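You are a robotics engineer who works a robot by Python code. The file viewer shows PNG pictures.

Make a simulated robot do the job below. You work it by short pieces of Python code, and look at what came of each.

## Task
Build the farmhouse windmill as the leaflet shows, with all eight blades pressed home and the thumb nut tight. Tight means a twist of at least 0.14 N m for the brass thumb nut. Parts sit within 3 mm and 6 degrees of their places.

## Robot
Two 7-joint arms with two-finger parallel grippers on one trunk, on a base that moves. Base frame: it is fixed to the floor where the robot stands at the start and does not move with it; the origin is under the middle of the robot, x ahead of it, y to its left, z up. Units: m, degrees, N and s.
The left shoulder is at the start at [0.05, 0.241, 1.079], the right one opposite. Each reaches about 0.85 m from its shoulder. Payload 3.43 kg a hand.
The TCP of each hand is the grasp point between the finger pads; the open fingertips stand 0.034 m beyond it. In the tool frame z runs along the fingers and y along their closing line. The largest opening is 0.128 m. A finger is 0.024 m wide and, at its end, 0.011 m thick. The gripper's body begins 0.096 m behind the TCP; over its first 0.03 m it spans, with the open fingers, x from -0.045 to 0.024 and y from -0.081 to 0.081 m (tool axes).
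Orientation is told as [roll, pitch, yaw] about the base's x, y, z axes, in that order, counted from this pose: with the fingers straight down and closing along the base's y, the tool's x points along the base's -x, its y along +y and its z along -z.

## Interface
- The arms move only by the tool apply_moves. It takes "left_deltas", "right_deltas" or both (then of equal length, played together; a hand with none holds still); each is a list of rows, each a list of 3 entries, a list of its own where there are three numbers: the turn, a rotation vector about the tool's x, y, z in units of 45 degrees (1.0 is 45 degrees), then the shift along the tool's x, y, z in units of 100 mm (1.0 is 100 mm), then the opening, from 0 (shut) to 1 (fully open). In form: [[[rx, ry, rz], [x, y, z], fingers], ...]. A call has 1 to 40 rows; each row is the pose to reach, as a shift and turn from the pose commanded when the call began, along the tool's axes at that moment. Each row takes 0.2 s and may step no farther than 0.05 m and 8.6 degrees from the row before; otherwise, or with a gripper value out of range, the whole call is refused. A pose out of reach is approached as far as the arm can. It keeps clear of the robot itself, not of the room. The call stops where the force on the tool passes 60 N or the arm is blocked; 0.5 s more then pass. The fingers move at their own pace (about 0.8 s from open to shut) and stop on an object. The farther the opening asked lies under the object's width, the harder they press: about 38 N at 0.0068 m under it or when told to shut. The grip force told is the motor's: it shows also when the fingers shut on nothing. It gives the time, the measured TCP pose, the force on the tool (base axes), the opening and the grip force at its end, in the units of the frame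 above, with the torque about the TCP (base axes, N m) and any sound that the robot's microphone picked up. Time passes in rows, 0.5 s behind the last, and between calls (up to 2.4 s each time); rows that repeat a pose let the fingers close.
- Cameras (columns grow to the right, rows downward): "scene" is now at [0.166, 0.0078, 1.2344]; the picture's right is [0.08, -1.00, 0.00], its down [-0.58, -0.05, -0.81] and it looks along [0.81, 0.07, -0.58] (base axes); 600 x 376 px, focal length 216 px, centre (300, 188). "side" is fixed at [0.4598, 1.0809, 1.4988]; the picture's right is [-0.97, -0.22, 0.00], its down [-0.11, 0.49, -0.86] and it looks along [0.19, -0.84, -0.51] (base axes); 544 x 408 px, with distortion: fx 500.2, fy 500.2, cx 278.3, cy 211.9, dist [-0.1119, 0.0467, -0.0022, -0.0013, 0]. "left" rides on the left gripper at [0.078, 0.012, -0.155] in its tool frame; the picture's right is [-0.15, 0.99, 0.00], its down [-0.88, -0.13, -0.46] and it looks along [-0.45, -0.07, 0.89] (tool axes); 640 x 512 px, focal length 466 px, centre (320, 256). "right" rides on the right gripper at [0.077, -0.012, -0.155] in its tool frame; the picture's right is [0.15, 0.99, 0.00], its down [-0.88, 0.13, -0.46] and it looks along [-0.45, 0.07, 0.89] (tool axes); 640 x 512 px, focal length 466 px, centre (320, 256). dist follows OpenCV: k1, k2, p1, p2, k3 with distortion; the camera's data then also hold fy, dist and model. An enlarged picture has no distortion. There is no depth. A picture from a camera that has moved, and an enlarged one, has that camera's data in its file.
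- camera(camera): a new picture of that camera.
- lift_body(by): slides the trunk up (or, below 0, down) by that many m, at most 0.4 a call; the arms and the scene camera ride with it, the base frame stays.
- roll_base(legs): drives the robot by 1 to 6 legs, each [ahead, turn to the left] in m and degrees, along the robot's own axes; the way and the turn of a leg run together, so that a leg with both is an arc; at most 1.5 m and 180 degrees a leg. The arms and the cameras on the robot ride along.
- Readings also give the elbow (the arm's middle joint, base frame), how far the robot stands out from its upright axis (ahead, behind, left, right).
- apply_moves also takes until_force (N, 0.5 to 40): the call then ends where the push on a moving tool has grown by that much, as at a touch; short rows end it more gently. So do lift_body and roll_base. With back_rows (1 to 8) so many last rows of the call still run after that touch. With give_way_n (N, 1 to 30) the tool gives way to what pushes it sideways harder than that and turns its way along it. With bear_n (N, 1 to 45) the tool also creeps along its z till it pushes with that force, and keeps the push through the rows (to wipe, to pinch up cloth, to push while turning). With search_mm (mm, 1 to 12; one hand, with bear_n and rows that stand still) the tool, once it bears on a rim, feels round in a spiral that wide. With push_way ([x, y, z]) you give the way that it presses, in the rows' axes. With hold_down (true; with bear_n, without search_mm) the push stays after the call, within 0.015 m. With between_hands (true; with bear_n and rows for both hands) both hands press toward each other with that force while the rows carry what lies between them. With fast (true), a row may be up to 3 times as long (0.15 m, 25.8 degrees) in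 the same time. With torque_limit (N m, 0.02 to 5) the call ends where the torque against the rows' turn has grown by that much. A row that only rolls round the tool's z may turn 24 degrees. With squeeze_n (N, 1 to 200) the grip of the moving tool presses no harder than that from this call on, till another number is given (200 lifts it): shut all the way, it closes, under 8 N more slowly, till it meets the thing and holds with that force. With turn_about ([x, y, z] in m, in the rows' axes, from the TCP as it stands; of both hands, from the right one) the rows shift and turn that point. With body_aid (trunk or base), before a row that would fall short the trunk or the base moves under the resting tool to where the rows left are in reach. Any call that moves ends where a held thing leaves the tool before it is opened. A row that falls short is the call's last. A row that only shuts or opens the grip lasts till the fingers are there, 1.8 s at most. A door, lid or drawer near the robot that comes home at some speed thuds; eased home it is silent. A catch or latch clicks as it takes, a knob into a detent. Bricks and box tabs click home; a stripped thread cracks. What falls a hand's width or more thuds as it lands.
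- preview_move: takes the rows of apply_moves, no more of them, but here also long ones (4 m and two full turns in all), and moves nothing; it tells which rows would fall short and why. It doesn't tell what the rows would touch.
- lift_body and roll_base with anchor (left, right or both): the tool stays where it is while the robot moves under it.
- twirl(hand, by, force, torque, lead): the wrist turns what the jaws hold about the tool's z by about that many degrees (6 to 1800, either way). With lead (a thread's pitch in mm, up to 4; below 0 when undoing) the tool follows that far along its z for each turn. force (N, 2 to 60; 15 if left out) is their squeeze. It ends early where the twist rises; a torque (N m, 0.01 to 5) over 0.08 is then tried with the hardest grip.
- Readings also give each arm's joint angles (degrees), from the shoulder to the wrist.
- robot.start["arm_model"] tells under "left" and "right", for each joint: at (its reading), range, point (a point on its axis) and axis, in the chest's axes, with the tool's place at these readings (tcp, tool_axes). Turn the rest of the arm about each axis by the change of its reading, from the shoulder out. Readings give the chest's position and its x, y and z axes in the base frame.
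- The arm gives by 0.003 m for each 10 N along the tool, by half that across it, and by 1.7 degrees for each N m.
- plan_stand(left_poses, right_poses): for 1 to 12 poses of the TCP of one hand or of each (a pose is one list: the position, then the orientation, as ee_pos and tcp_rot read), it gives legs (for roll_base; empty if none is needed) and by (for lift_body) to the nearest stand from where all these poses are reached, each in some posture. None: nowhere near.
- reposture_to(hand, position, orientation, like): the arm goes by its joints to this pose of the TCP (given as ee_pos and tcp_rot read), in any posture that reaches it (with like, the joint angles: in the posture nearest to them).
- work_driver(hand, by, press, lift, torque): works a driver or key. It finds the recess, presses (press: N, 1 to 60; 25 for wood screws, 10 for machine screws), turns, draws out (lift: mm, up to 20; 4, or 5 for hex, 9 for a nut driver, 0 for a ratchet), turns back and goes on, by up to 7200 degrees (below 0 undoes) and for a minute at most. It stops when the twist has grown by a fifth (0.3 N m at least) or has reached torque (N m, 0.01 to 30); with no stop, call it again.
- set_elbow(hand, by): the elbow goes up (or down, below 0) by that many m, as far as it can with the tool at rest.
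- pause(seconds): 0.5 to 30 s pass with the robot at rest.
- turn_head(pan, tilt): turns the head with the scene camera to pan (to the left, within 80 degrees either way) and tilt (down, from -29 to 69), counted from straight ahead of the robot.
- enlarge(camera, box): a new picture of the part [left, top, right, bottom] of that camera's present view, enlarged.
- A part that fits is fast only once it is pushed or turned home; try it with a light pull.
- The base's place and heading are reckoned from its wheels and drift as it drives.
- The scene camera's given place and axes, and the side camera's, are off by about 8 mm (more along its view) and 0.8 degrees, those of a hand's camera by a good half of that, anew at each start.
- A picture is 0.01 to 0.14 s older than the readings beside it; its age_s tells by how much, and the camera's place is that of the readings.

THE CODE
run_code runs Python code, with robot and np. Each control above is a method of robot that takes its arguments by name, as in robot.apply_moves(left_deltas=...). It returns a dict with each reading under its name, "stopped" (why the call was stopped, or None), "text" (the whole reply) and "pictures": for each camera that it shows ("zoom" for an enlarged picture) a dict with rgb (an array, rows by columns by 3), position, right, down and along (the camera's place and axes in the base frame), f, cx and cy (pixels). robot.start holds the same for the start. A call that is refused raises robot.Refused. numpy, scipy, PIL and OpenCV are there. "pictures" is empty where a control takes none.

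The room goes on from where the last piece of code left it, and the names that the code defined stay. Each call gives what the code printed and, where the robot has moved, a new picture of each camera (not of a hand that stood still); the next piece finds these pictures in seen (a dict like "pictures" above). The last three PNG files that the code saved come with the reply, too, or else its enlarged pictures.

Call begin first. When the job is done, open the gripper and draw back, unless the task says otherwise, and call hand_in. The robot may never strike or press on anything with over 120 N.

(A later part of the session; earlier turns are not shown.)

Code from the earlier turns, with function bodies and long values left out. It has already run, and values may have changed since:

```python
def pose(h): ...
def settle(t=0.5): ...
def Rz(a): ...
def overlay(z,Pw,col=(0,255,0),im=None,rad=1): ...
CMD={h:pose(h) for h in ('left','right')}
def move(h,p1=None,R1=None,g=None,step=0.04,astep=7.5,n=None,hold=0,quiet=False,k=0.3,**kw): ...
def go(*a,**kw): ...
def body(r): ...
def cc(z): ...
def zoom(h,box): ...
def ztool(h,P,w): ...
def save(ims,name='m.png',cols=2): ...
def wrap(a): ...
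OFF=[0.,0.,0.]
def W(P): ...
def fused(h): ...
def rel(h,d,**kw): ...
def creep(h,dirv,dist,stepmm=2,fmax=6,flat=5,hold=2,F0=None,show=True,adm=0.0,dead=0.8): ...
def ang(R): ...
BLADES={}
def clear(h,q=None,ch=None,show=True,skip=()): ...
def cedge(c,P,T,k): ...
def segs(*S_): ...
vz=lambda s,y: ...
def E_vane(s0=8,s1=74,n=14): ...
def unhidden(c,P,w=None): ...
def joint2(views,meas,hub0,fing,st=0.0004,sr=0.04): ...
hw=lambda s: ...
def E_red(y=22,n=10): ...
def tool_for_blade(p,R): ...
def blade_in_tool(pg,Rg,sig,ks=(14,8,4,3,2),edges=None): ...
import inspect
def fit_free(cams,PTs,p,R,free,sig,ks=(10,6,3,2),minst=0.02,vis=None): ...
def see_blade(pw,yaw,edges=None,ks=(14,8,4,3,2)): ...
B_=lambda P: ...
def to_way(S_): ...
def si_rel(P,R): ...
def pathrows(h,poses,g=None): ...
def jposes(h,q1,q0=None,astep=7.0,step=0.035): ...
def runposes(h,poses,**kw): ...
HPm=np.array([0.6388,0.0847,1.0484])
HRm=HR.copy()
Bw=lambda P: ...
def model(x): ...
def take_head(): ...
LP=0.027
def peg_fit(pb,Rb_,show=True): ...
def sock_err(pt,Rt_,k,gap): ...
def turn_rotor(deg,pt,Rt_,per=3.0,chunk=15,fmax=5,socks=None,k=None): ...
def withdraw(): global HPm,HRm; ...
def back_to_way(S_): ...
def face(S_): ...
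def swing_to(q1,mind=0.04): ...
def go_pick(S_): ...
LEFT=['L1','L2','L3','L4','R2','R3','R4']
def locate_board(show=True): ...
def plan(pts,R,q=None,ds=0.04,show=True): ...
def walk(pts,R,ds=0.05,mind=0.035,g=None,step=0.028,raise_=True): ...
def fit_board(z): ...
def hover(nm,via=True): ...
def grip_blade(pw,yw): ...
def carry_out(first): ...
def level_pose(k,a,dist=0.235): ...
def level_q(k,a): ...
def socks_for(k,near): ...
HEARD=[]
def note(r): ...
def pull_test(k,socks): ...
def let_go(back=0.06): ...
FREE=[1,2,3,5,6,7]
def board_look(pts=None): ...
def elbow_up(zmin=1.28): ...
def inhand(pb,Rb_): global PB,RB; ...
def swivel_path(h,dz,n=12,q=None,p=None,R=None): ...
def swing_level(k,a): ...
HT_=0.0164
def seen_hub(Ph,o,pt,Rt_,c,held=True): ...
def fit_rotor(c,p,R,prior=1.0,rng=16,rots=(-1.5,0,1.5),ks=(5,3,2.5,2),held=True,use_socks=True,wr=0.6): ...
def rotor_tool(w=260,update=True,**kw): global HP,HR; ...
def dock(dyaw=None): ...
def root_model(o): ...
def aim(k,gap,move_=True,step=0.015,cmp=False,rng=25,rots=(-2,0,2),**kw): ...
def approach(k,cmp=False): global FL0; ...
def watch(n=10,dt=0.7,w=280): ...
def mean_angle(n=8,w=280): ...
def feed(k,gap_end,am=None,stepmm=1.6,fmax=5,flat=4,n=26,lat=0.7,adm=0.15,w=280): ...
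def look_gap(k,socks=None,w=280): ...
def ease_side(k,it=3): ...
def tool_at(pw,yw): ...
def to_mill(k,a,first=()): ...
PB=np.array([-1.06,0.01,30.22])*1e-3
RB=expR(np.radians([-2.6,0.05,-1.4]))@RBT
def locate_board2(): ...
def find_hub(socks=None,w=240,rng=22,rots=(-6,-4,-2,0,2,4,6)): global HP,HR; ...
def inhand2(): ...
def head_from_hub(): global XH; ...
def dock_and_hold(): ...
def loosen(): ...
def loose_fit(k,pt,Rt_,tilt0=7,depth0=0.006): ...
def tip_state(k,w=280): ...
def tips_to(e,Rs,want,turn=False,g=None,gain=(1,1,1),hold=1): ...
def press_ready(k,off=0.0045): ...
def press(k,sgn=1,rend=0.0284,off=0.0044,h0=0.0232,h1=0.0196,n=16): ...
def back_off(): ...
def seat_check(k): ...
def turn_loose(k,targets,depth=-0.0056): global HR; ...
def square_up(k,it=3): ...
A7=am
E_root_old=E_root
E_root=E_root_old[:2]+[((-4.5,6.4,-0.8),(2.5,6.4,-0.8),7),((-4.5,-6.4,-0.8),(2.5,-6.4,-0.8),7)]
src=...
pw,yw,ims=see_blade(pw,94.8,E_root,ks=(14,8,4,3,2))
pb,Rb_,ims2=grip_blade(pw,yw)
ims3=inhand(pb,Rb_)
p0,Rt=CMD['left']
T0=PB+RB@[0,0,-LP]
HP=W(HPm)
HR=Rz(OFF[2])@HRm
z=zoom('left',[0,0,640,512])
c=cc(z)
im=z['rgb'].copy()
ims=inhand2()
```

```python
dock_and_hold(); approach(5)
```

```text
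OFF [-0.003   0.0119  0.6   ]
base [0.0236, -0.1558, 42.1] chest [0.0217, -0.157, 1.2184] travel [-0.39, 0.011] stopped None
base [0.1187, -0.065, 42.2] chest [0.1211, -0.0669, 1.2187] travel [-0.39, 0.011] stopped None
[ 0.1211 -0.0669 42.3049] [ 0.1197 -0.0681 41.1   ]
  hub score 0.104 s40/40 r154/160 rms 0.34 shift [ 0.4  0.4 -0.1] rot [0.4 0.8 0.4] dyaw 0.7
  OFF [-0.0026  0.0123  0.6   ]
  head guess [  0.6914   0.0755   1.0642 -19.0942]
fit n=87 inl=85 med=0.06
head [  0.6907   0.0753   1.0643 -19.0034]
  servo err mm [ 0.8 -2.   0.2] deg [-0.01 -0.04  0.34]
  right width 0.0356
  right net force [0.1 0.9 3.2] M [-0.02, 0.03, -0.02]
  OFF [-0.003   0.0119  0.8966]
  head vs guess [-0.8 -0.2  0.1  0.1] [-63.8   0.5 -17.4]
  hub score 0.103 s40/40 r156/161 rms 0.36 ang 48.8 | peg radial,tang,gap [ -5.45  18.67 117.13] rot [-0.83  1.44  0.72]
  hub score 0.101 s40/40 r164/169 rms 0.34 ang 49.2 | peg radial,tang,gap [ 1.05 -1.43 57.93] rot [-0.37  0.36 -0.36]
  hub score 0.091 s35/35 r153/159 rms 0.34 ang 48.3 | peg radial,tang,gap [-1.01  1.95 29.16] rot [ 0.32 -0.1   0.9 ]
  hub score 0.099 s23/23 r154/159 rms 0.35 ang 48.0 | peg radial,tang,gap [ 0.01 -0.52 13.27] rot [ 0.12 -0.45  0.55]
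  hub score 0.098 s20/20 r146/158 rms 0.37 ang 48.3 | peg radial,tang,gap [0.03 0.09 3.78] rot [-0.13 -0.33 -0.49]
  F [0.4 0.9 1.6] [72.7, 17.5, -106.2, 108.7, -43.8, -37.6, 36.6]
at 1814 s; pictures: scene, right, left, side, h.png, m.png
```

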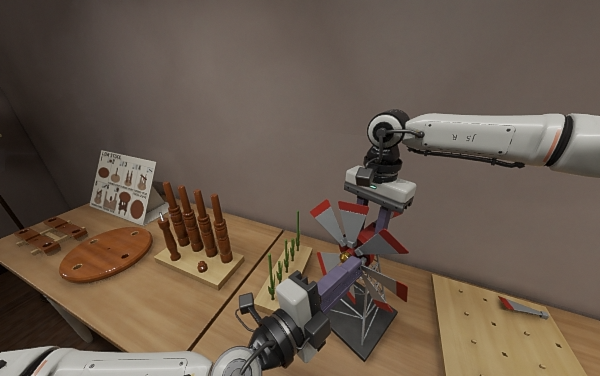

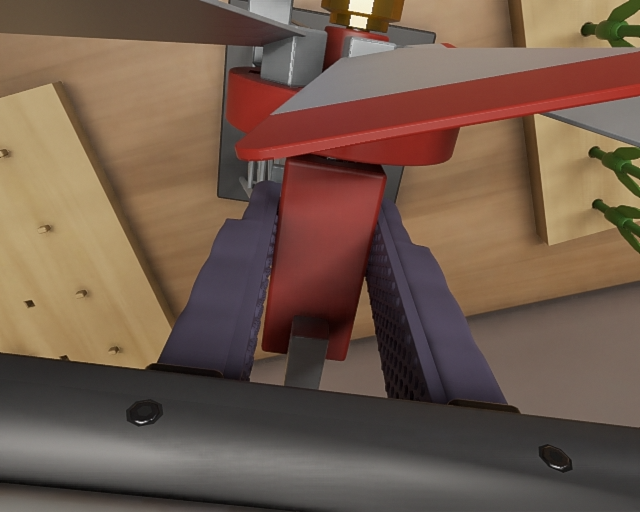

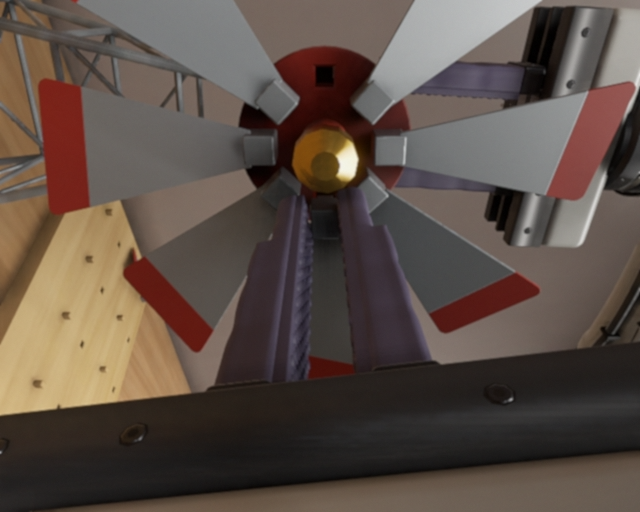

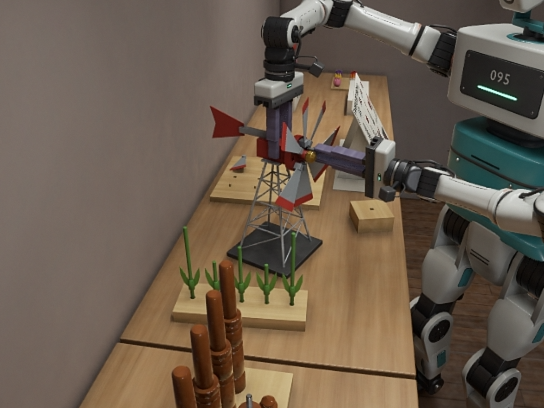

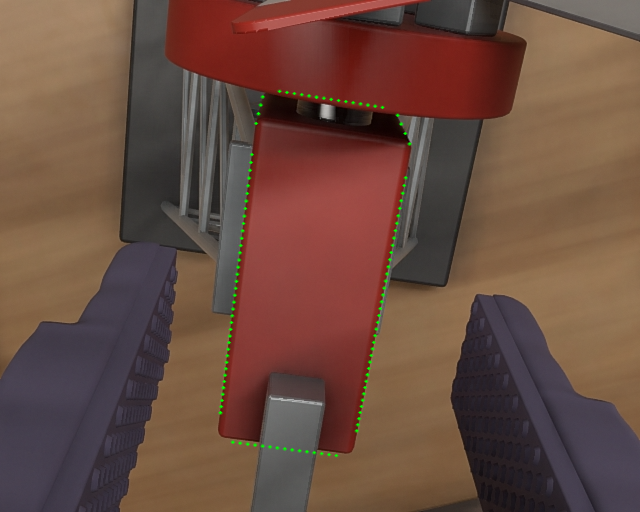

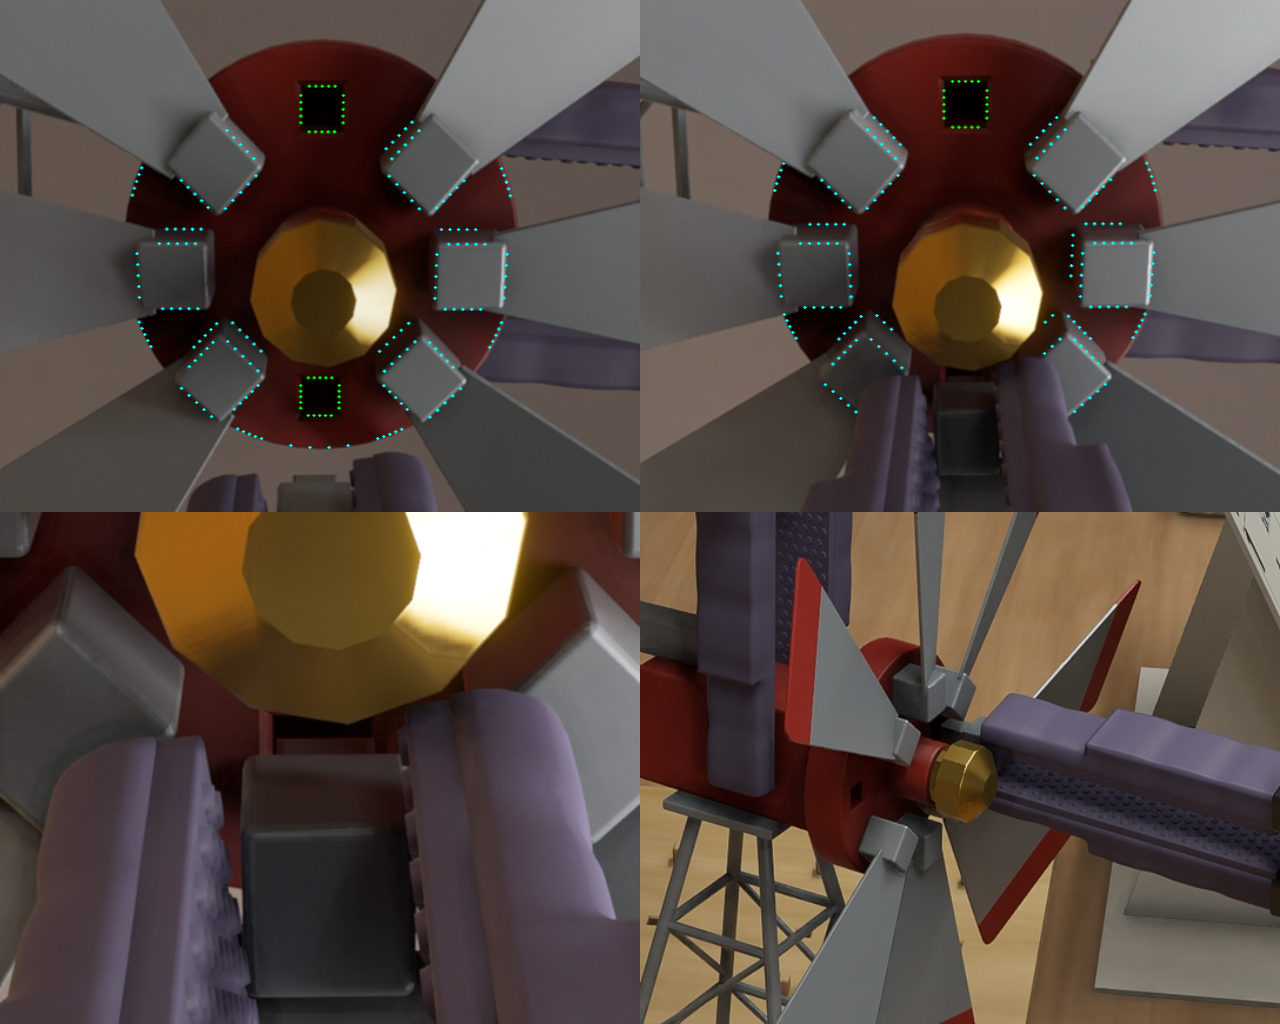

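```python
FL0=np.mean([settle(0.6)['left_force'] for i in range(3)],0)
am,pp=mean_angle(5); HEARD.clear()
e,Ft,im=feed(5,-0.0065,am=am,fmax=2.5,stepmm=1.4); print(HEARD); assert e[2]<-0.005
for tg in ([25,2],[-21,-45]):
    e,Ft,pt,Rt_,im=turn_loose(5,tg,depth=-0.0064); square_up(5,3)
e,Ft,im=feed(5,-0.0078,fmax=2.2,stepmm=0.5,n=6); print(ang(HR))
z=ztool('left',PB+[0,0,0.01],140); save([im,z['rgb']])
```

```text
angles [48.7 49.7 48.6 48.6 49.8]
  peg [-0.2 -0.4  3.9] rot [-0.3 -0.4 -1.6] ang 49.4 F tool [ 0.3 -0.  -0.3] R ax -0.7 w 0.0137  s20/20 r145/151 rms 0.39
  peg [ 0.1 -0.2  2.7] rot [-0.1  0.1 -1.2] ang 49.7 F tool [ 0.4  0.8 -0. ] R ax 0.3 w 0.0137  s20/20 r144/153 rms 0.35
  peg [-0.6  0.4  2.3] rot [-0.   0.1  0.4] ang 48.8 F tool [-0.7 -0.5  0.6] R ax -0.3 w 0.0137  s20/20 r149/158 rms 0.36
  peg [ 0.  -1.3  1.8] rot [-0.   0.3 -0.9] ang 50.1 F tool [-0.  -0.1 -0. ] R ax 0.2 w 0.0137  s20/20 r144/151 rms 0.37
  peg [ 0.5 -0.4  1.9] rot [-0.1  0.2  0.3] ang 48.9 F tool [ 0.2 -0.4  0.5] R ax 0.5 w 0.0137  s20/20 r146/157 rms 0.36
  peg [0.  0.3 3. ] rot [-0.3  0.1 -0.9] ang 50.1 F tool [0.8 0.3 1. ] R ax 0.2 w 0.0137  s20/20 r148/157 rms 0.39
  peg [0.1 0.6 1.8] rot [ 0.   0.2 -0.2] ang 49.4 F tool [ 0.8  0.2 -0.7] R ax -0.3 w 0.0137  s20/20 r136/152 rms 0.32
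  peg [ 0.3 -0.7  1.9] rot [ 0.1  0.2 -0.5] ang 49.7 F tool [0.7 0.6 0.4] R ax 0.2 w 0.0137  s20/20 r149/157 rms 0.34
  peg [ 0.4 -0.9  0.9] rot [ 0.   0.4 -1. ] ang 50.2 F tool [-0.2  1.3  1.1] R ax -0.6 w 0.0137  s20/20 r149/157 rms 0.34
  peg [ 0.  -0.2  0.2] rot [-0.1  0.3 -0.2] ang 49.3 F tool [ 0.4 -0.1  1. ] R ax -0.2 w 0.0137  s20/20 r150/158 rms 0.36
  peg [-0.1 -0.1 -1.9] rot [ 0.1 -0.3  1.8] ang 47.5 F tool [ 0.2  1.3 -1. ] R ax -0.1 w 0.0137  s20/20 r145/156 rms 0.33
  peg [ 0.1 -0.2 -3.2] rot [ 0.1 -0.2 -0.6] ang 49.8 F tool [ 1.3  0.2 -0.5] R ax -0.1 w 0.0137  s20/20 r140/149 rms 0.37
  peg [-0.2 -0.2 -4.7] rot [ 0.  -0.2 -0.6] ang 49.8 F tool [ 0.  -0.4 -0. ] R ax -0.1 w 0.0137  s20/20 r150/156 rms 0.37
  peg [-0.6 -0.1 -5.1] rot [ 0.1 -0.2 -0.7] ang 49.8 F tool [0.4 0.1 0. ] R ax 0.4 w 0.0137  s20/20 r147/153 rms 0.36
  peg [-0.4  0.  -6.5] rot [ 0.1 -0.4 -0.7] ang 49.9 F tool [ 0.1  1.2 -2.7] R ax 1.0 w 0.0137  s20/20 r142/152 rms 0.34
[]
  peg [-0.5  0.  -6.4] rot [ 0.1 -0.5 -0.7] ang 49.9 F tool [-0.7  0.7 -2.6] hub [-63.6  -0.6 -18. ]  s20/20 r141/153 rms 0.36
  turned -12.0 F [ 0.6 -0.5  0.1] M [0.01, -0.03, 0.01] q [  75.   14. -110.  106.  -46.  -40.   31.]
  turned -24.0 F [-1.7  0.3 -0.5] M [0.01, 0.0, -0.04] q [  78.   14. -113.  105.  -46.  -42.   22.]
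  turned -24.9 F [-1.7 -0.4 -0.8] M [0.02, 0.04, -0.07] q [  78.   14. -113.  105.  -46.  -42.   22.]
  peg [-0.2 -0.4 -6.3] rot [-0.1 -0.8 -2.4] ang 26.9 F tool [ 0.5  1.2 -0.2] hub [-64.1  -0.8 -17.6]  s20/20 r146/153 rms 0.39
  turned -12.0 F [-1.3  0.4  0.4] M [0.01, -0.01, 0.03] q [  81.   12. -117.  105.  -47.  -44.   14.]
  turned -24.0 F [-1.9  1.   0.3] M [-0.01, -0.02, 0.0] q [  83.   10. -120.  104.  -48.  -46.    6.]
  turned -24.9 F [-0.8  1.5  0.4] M [0.0, -0.04, 0.01] q [  83.   10. -121.  104.  -48.  -47.    6.]
  peg [ 0.1 -0.5 -5.8] rot [-0.6 -0.7 -1.1] ang 0.8 F tool [ 1.2  0.6 -0.1] hub [-63.9  -0.8 -18.1]  s20/20 r147/155 rms 0.45
  peg [ 0.2 -0.4 -5.6] rot [-0.6 -1.5 -1. ] ang 0.7 F tool [ 1.  -0.2 -0. ] hub [-64.2  -0.8 -18.3]  s20/20 r146/150 rms 0.47
  peg [ 0.3 -0.5 -5.6] rot [-0.8 -1.8 -1. ] ang 0.7 F tool [ 1.6  0.2 -0.3] hub [-64.3  -0.8 -18.3]  s20/20 r144/148 rms 0.45
  peg [ 0.2 -0.4 -5.5] rot [-0.3 -0.5 -0.1] ang 0.1 F tool [1.8 0.9 0.4] hub [-64.1  -1.2 -17.8]  s20/20 r144/154 rms 0.44
  peg [ 0.2 -0.4 -5.5] rot [-0.3 -0.5  0. ] ang 0.0 F tool [1.2 0.8 0.1] hub [-64.1  -1.3 -17.8]  s20/20 r147/155 rms 0.45
  turned -12.0 F [-0.8 -1.3  0. ] M [0.0, 0.03, -0.04] q [  85.    9. -124.  103.  -49.  -50.   -2.]
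  turned -21.0 F [-0.5  0.3 -0.4] M [0.04, 0.05, -0.05] q [  87.    8. -126.  102.  -49.  -51.   -8.]
  peg [-0.2 -0.5 -5.7] rot [-0.6 -1.6 -0.3] ang -20.8 F tool [-0.3 -0.3 -1.5] hub [-63.7  -0.9 -17.4]  s20/20 r145/150 rms 0.44
  peg [-0.2 -0.4 -5.8] rot [-0.5 -1.6 -0.3] ang -20.8 F tool [-0.4 -0.2 -1.3] hub [-63.8  -0.8 -17.4]  s20/20 r149/153 rms 0.43
  turned -12.0 F [-1.3 -1.1  0.8] M [0.06, -0.01, -0.06] q [  87.    8. -127.  101.  -49.  -51.  -20.]
  turned -24.0 F [-1.1  0.8  0.2] M [0.02, 0.03, -0.02] q [  87.    8. -127.  101.  -49.  -51.  -31.]
  turned -24.2 F [-1.3  0.2 -0.2] M [0.01, 0.01, -0.06] q [  87.    8. -127.  101.  -49.  -51.  -31.]
  peg [-0.1 -0.5 -5.9] rot [-0.8 -2.1 -0.2] ang -44.7 F tool [-0.9  0.4 -1.6] hub [-63.6  -1.  -16.8]  s20/20 r141/151 rms 0.41
  peg [-0.1 -0.4 -5.9] rot [-0.7 -2.2 -0.2] ang -44.7 F tool [ 0.   0.1 -2.2] hub [-63.6  -1.  -16.8]  s20/20 r142/151 rms 0.41
  peg [ 0.  -0.3 -6.2] rot [-0.7 -0.7  1.5] ang -46.4 F tool [ 0.2 -0.1 -0.8] hub [-64.4  -0.7 -17.3]  s20/20 r147/153 rms 0.40
  peg [ 0.1  0.1 -6.2] rot [-0.4 -0.2 -0. ] ang -45.9 F tool [ 0.6 -0.1 -2.2] hub [-64.1  -0.8 -16.8]  s20/20 r145/153 rms 0.42
  peg [ 0.   0.1 -6.3] rot [-0.3 -0.  -0.2] ang -45.7 F tool [-0.2 -0.3 -2.3] R ax 1.2 w 0.0137  s20/20 r142/154 rms 0.39
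-45.74516406941873
at 1861 s; pictures: scene, left, side, m.png
```

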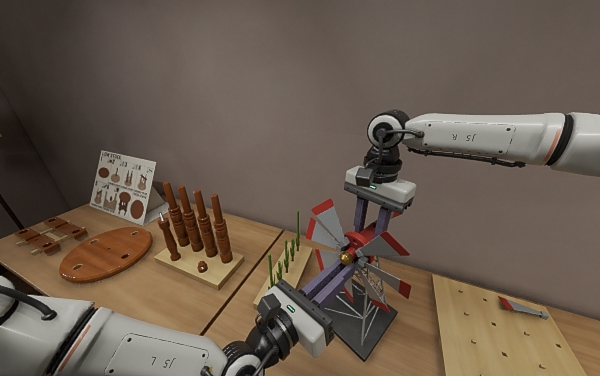

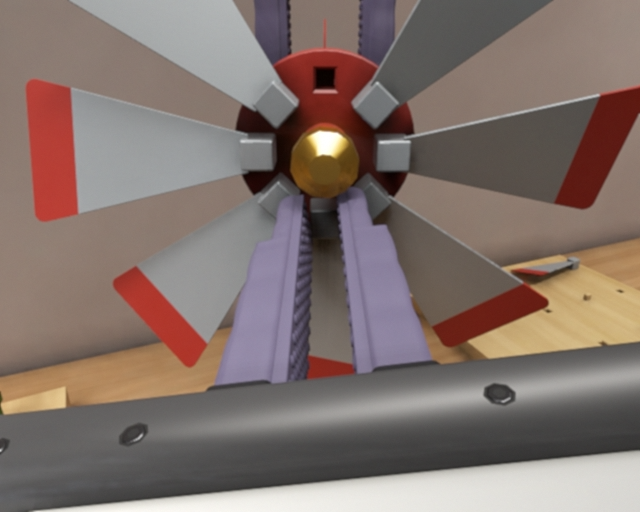

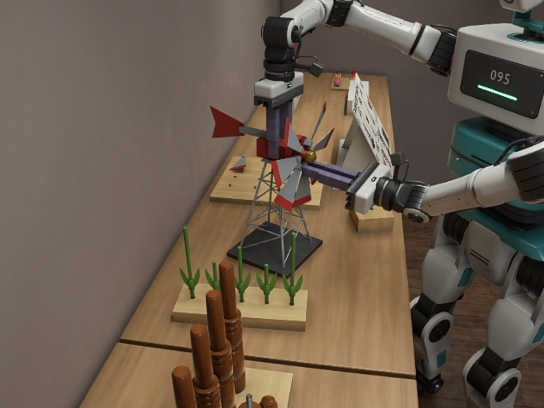

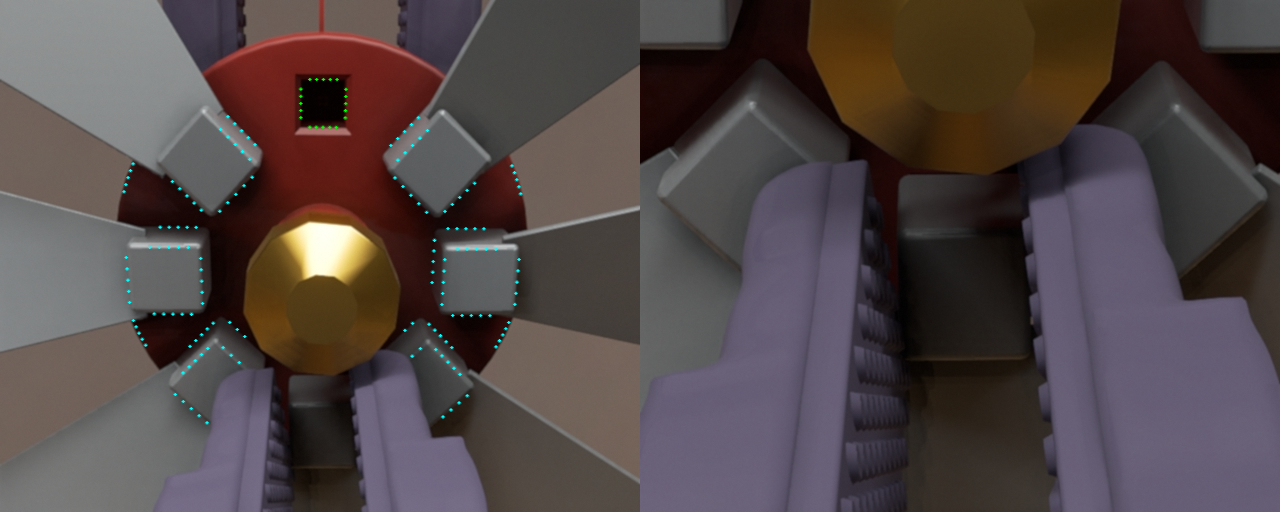

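```python
ims=loosen()
pt,Rt_,info,im,R=rotor_tool(w=280); print(info,ang(HR)); ims2,p_,R_=loose_fit(5,pt,Rt_)
Rs=Rt_@Rz(45*5); top=Rs.T@(p_-pt); assert top[2]<0.0245 and abs(top[1])<0.002
HEARD.clear(); e,Fs,Rs,im=press_ready(5,off=0.004); save(ims+[ims2[1],im])
```

```text
score 0.094 s20/20 r147/155 rms 0.44 -44.617258535740554
  loose n 37/43 inl 37 med 0.27 tip [-1.1  0.  -4.2] top [ 1.4  0.3 22.7] rot [-0.6  5.3 -0.7] root top in tool z 35.2
  tips r,t,h [27.3 -1.1 24.2] rot [-0.3  0.   7.7] ang -44.6 F r,t,out [ 0.2 -0.2  0.1] R ax 1.0  s20/35 r145/154 rms 0.45
  tips r,t,h [27.  -0.4 26.5] rot [-0.3  0.   7.7] ang -44.7 F r,t,out [-0.8  0.5  0.1] R ax 0.3  s20/35 r142/154 rms 0.43
  tips r,t,h [32.3 -0.5 27.8] rot [ 0.4  0.4 -0. ] ang -44.5 F r,t,out [-0.4  0.2  0.4] R ax 0.6  s20/26 r147/163 rms 0.44
  tips r,t,h [32.4 -0.4 25. ] rot [ 0.5  0.5 -0. ] ang -44.5 F r,t,out [-0.4 -0.2 -0.8] R ax 0.3  s20/24 r146/163 rms 0.44
at 1868 s; pictures: scene, left, side, m.png
```

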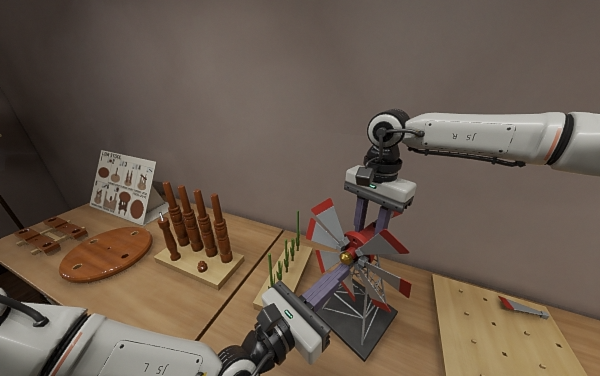

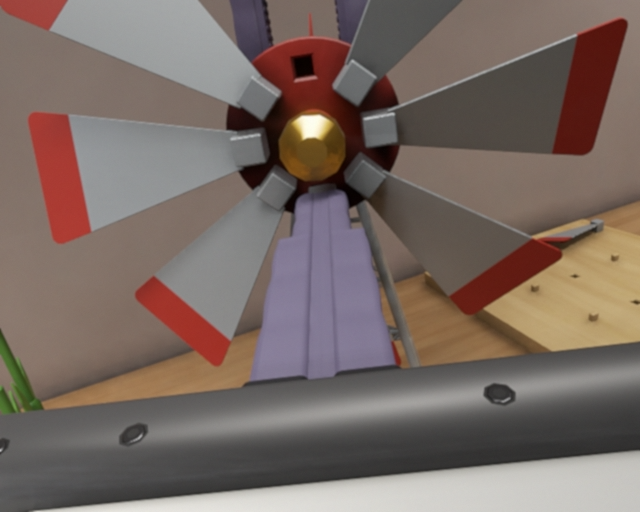

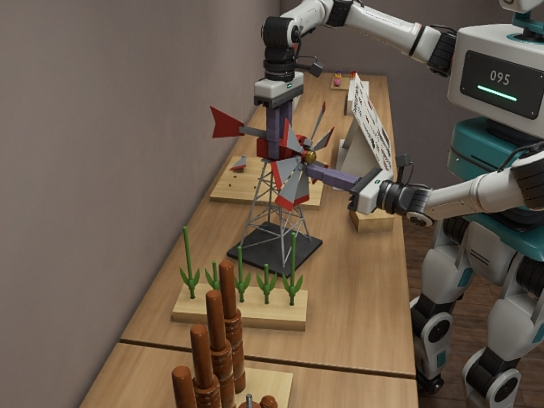

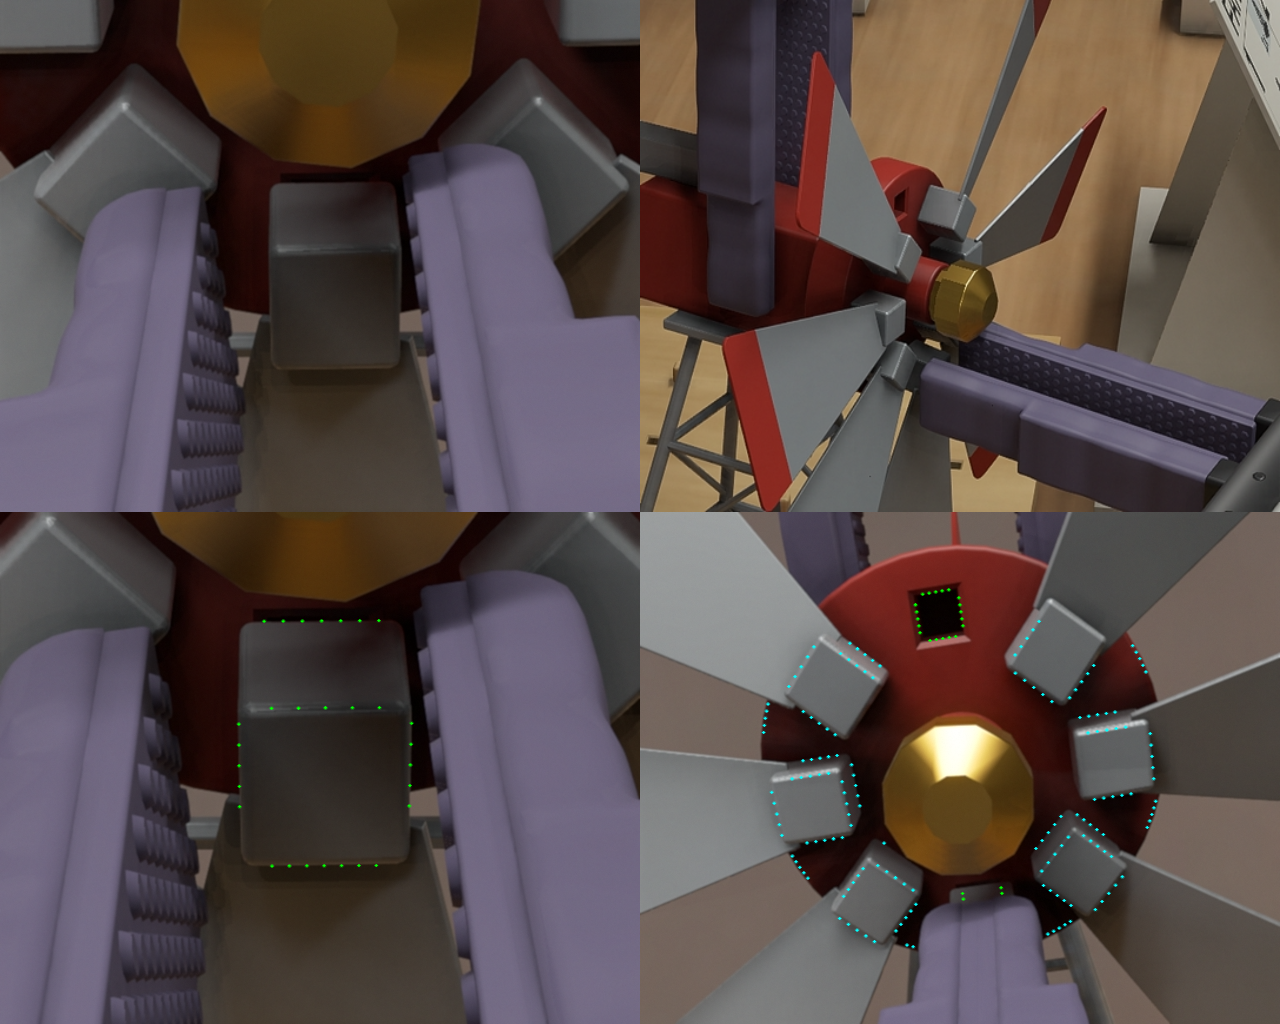

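```python
e,Fs,Rs=press(5,off=0.0034)
if HEARD: back_off(); FREE.remove(5); seat_check(5)
```

```text
tips r,t,h [32.2 -1.  24.4] rot [ 0.5  0.5 -0.1] ang -44.5 F r,t,out [-0.  -0.8  0.4] R ax 0.3  s20/24 r146/163 rms 0.44
  tips r,t,h [32.5 -0.9 22.5] rot [ 0.5  0.4 -0.2] ang -44.4 F r,t,out [-1.2  0.4  0.3] R ax 0.4  s20/24 r143/163 rms 0.43
  tips r,t,h [30.8 -0.4 21.2] rot [ 0.5  0.6 -0. ] ang -44.6 F r,t,out [-0.9  0.2  0.1] R ax 0.3  s20/20 r148/163 rms 0.44
  tips r,t,h [29.2 -0.1 20.3] rot [ 0.5  0.6 -0.3] ang -44.3 F r,t,out [-0.   0.8  0.7] R ax 1.1  s20/20 r160/173 rms 0.44
  tips r,t,h [28.9  0.2 19.6] rot [ 0.6  0.5 -0.5] ang -44.0 F r,t,out [-0.9  0.2 -0.6] R ax 1.3  s20/20 r158/173 rms 0.44
  tips r,t,h [28.5  0.2 18.7] rot [0.4 0.6 0.7] ang -45.2 F r,t,out [-0.3 -0.6  0.4] R ax -0.0  s20/20 r157/171 rms 0.43
  tips r,t,h [28.2  0.1 18.4] rot [ 0.5  0.5 -1.7] ang -42.8 F r,t,out [-0.5 -0.7 -0.3] R ax 0.3  s20/20 r153/174 rms 0.42
  | heard: snap
  tips r,t,h [27.3  0.  17.7] rot [ 0.1 -0.5 -2.3] ang -42.2 F r,t,out [-1.4 -0.4  3. ] R ax 2.2  s20/20 r155/171 rms 0.43
  tips r,t,h [27.3 -0.1 17.7] rot [-0.1 -0.8 -1.6] ang -43.0 F r,t,out [-0.5 -1.   1.9] R ax 1.0  s20/20 r151/169 rms 0.41
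  tips r,t,h [27.5 -0.1 17.2] rot [-0.3 -0.9 -1.5] ang -43.0 F r,t,out [-1.  -0.3  4.7] R ax 0.9  s20/20 r161/170 rms 0.41
  binds
['heard: snap']
   score 0.089 s20/20 r155/171 rms 0.47 [-64.8  -0.7 -17.6] ang -43.2
   blade 5 n 88/88 inl 85 med 0.25 offset [-0.8 -0.   2. ] rot [-0.3 -1.1 -0.2]
at 1884 s; pictures: scene, left, side, m.png
```

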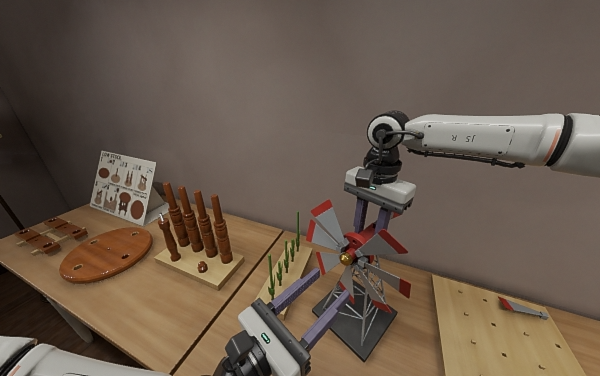

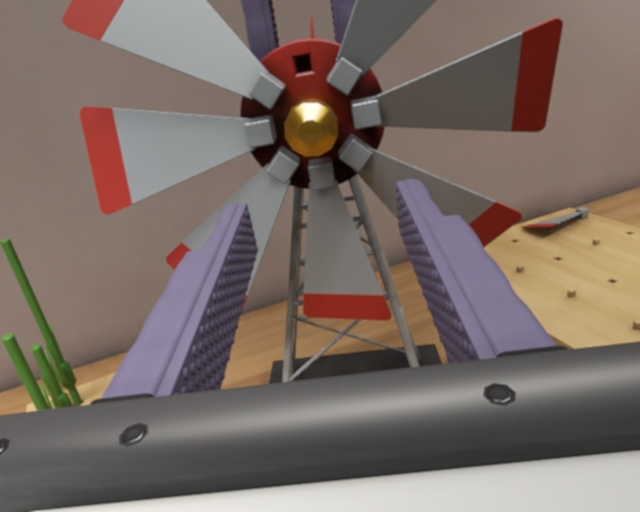

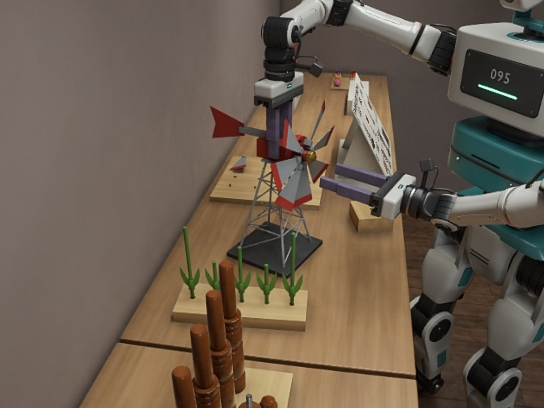

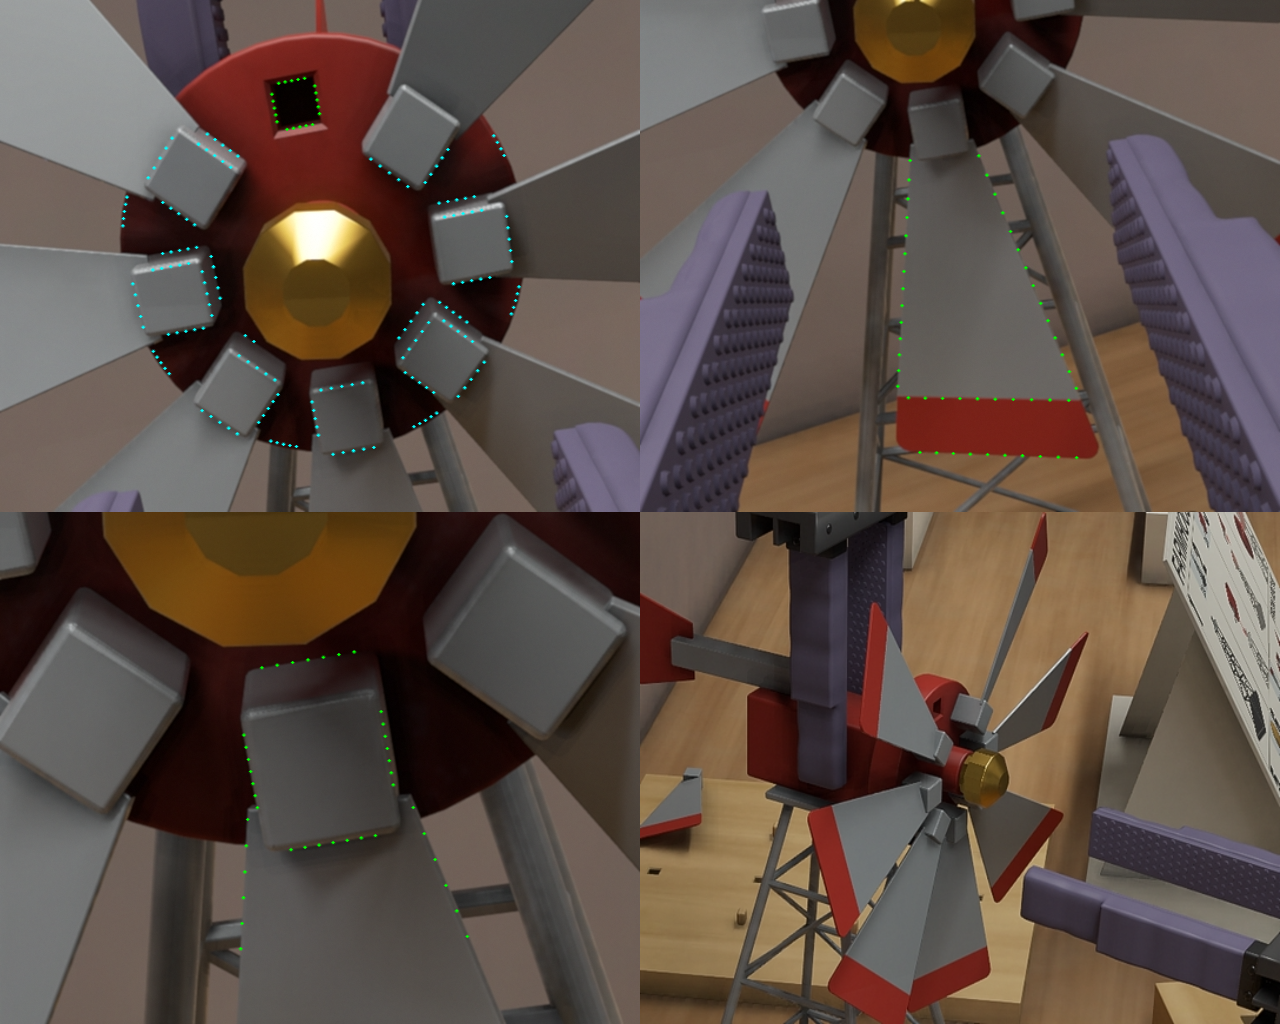

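```python
move('left',g=0.17,hold=2,k=0,quiet=True)
am,pp=mean_angle(5,w=230); HR=HR@Rz(wrap(am-ang(HR))); A8=am
withdraw(); OFF_SI=list(OFF); print(HPm,np.round(OFF_SI,4))
go_pick([0.18,-0.39,-57])
OFF[0]+=0.004; OFF[1]+=0.011; OFF[2]+=1.4
Rt=tool_for_blade(BLADES['L1'],Rz(92.9+OFF[2]))[1]
walk([W([0.68,-0.56,1.13]),W([0.75,-0.49,1.03]),W([0.86,-0.43,0.96])],Rt,g=0.9); settle()
z=locate_board(); fit_board(z); im=fit_board(z); save([im],'m.png',1); clear('left')
```

```text
angles [-43.4 -43.  -43.3 -43.  -43.2]
[0.6364 0.085  1.0466] [-0.003   0.0119  0.8966]
  back -0.13 in 0.278
base [0.0184, -0.1597, 42.5] chest [0.0216, -0.1571, 1.2192] travel [-0.39, 0.011] stopped None
  swing clearance 0.112
  q [ 143.   47. -121.  113.  -56.   88.   34.] elbow [-0.1427, 0.3093, 1.3888] w 0.0221
base [0.0242, -0.1565, -53.6] chest [0.0227, -0.1566, 1.2185] travel [-0.39, 0.012] stopped None
base [0.0225, -0.1539, -55.9] chest [0.0216, -0.157, 1.2188] travel [-0.39, 0.012] stopped None
base [0.1792, -0.3823, -55.7] chest [0.1775, -0.3808, 1.2189] travel [-0.39, 0.012] stopped None
[  0.1775  -0.3808 -55.4661] [  0.18    -0.3862 -56.1034]
  clear {}
  at [ 0.695 -0.538  1.13 ] [ 140.   60. -127.  103.  -66.   93.   16.] elbow [ 0.69 -0.24  1.34] clear 0.165
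  at [ 0.763 -0.465  1.03 ] [ 129.   78. -125.  106.  -82.   91.    5.] elbow [ 0.69 -0.17  1.26] clear 0.143
  at [ 0.87  -0.401  0.96 ] [ 118.   81. -127.   84.  -85.   82.  -19.] elbow [ 0.69 -0.17  1.24] clear 0.058
   R4 [0.8 0.6] [25. 51.] False
Traceback (most recent call last):
  File "code197", line 8, in <module>
    z=locate_board(); fit_board(z); im=fit_board(z); save([im],'m.png',1); clear('left')
  File "code135", line 15, in locate_board
    A=np.array(A);B=np.array(B); assert len(A)>0
                                        ^^^^^^^^
AssertionError
at 1924 s; pictures: scene, right, left, side, 2955_zoom.png, 2957_zoom.png, 2986_zoom.png
```

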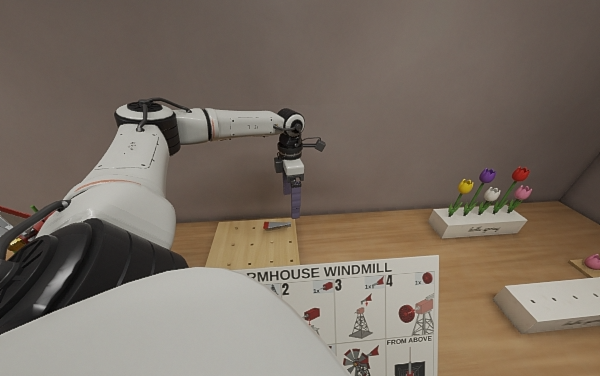

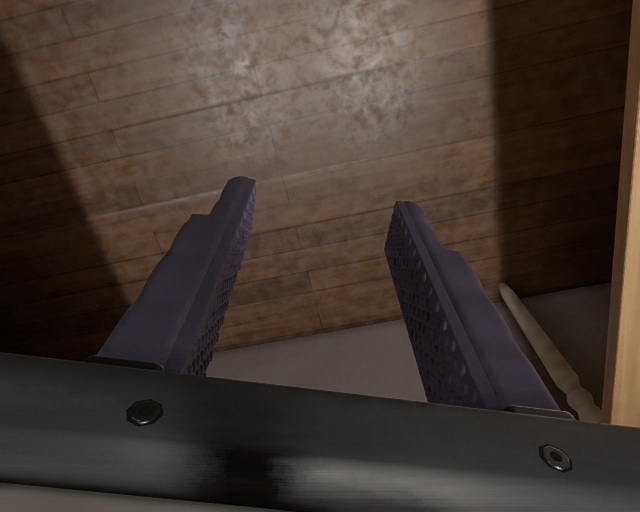

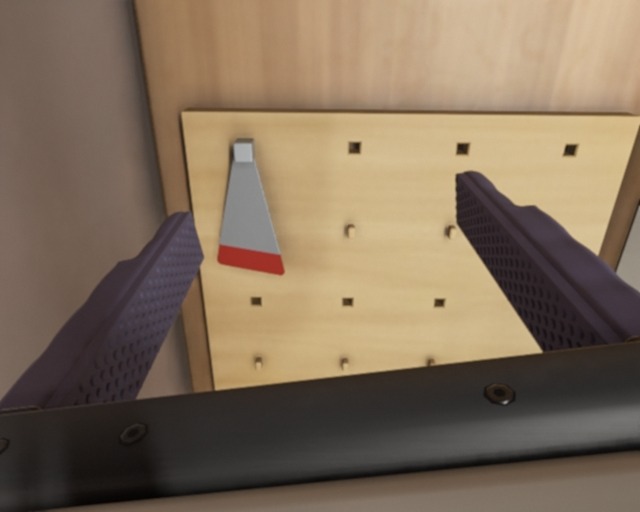

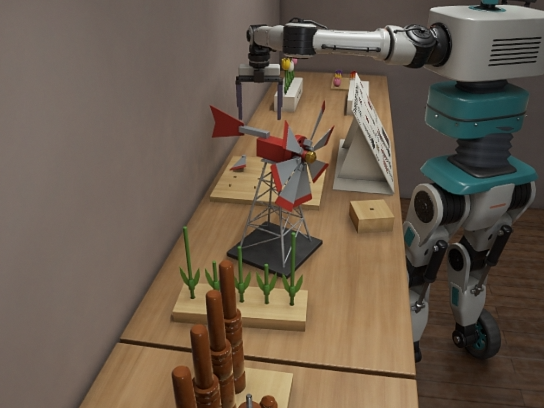

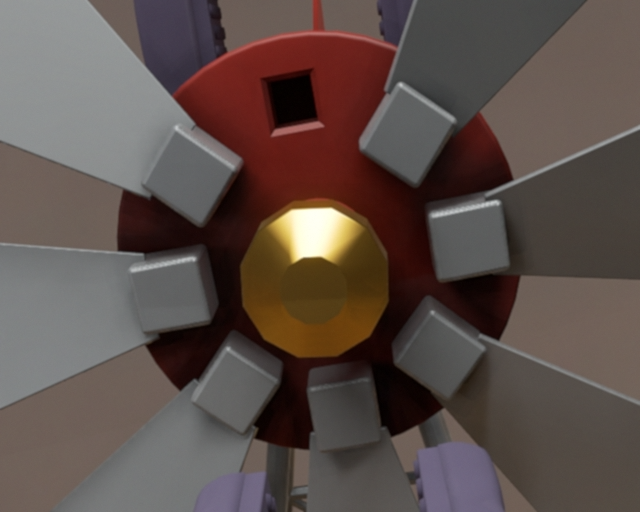

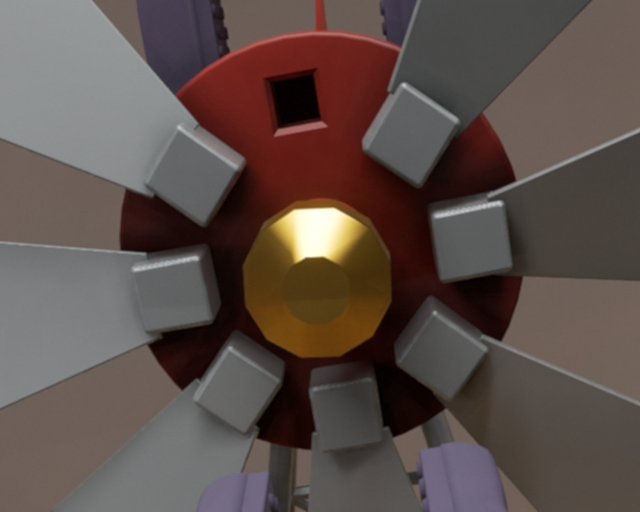

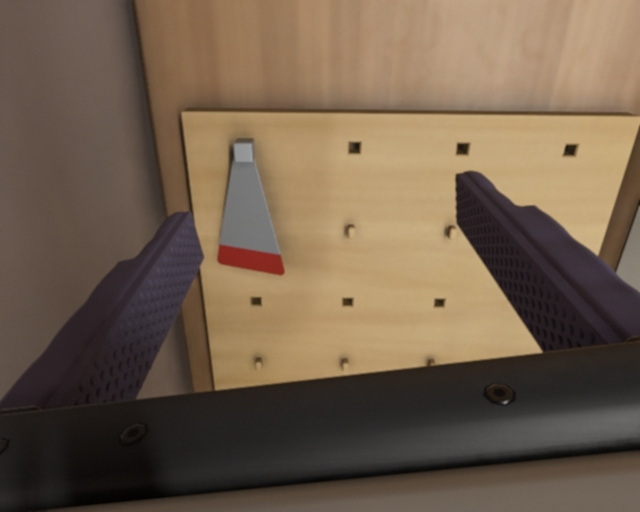

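```python
z=zoom('left',[0,0,640,512]); fit_board(z); im=fit_board(z)
LEAN=1.5
pw=W(BLADES['R4']); yw=92.9+OFF[2]; tp,Rt=tool_at(pw,yw); NW=Rz(yw-90)[:,0]
move('left',g=0.25,hold=2,quiet=True)
walk([tp-NW*0.025+[0,0,0.025]],Rt,mind=0.01); clear('left'); F0=np.array(settle(1.0)['left_force'])
r=rel('left',NW*0.019,step=0.005,until_force=3,quiet=True); print(r['stopped'],(pose('left')[0]-tp)@NW); assert not r['stopped']
log=creep('left',NW,0.0075,stepmm=1.5,fmax=2.5,flat=4,hold=1,F0=F0)
print('beyond the grip place by',(fused('left')[0]-tp)@NW)
go('left',tp+[0,0,0.022]-NW*0.001,Rt,step=0.004); settle()
pw,yw,ims=see_blade(pw,yw,E_root,ks=(20,14,8,4,3,2)); save([im]+ims)
```

```text
OFF [0.0027 0.0241 2.1413]
  board n 28/28 inl 28 med 0.25
  OFF [0.0028 0.0241 2.1234]
  board n 28/28 inl 28 med 0.23
  at [ 0.901 -0.394  0.849] [  99.   74. -127.   72.  -79.   64.  -26.] elbow [ 0.7  -0.2   1.21] clear 0.033
  clear {'leaflet': (0.116, 'upper'), 'wall': (0.033, 'body')}
None -0.007359972704016824
  cmd 1.5 moved 2.3 axial -0.3 lat [ 0.1 -0.6 -0.8] M [0.03, -0.01, 0.02]
  cmd 3.0 moved 4.7 axial -0.0 lat [ 0.1 -0.9 -0.3] M [0.0, -0.02, -0.01]
  cmd 4.5 moved 5.9 axial -1.3 lat [ 0.1 -0.8  0.1] M [0.01, 0.0, 0.0]
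  cmd 6.0 moved 6.7 axial -1.1 lat [ 0.1 -1.   0.1] M [-0.04, 0.02, 0.01]
  cmd 7.5 moved 10.1 axial -0.4 lat [-0.   0.1 -0.5] M [0.04, 0.0, -0.01]
beyond the grip place by 0.00206084169521661
   n 63/75 inl 54 med 0.35 root in tool [-0.4 -0.1 51.6] rot [-1.4 -0.2  0.2] world [ 0.9258 -0.3907  0.794 ] 94.9
at 1935 s; pictures: scene, left, side, m.png
```

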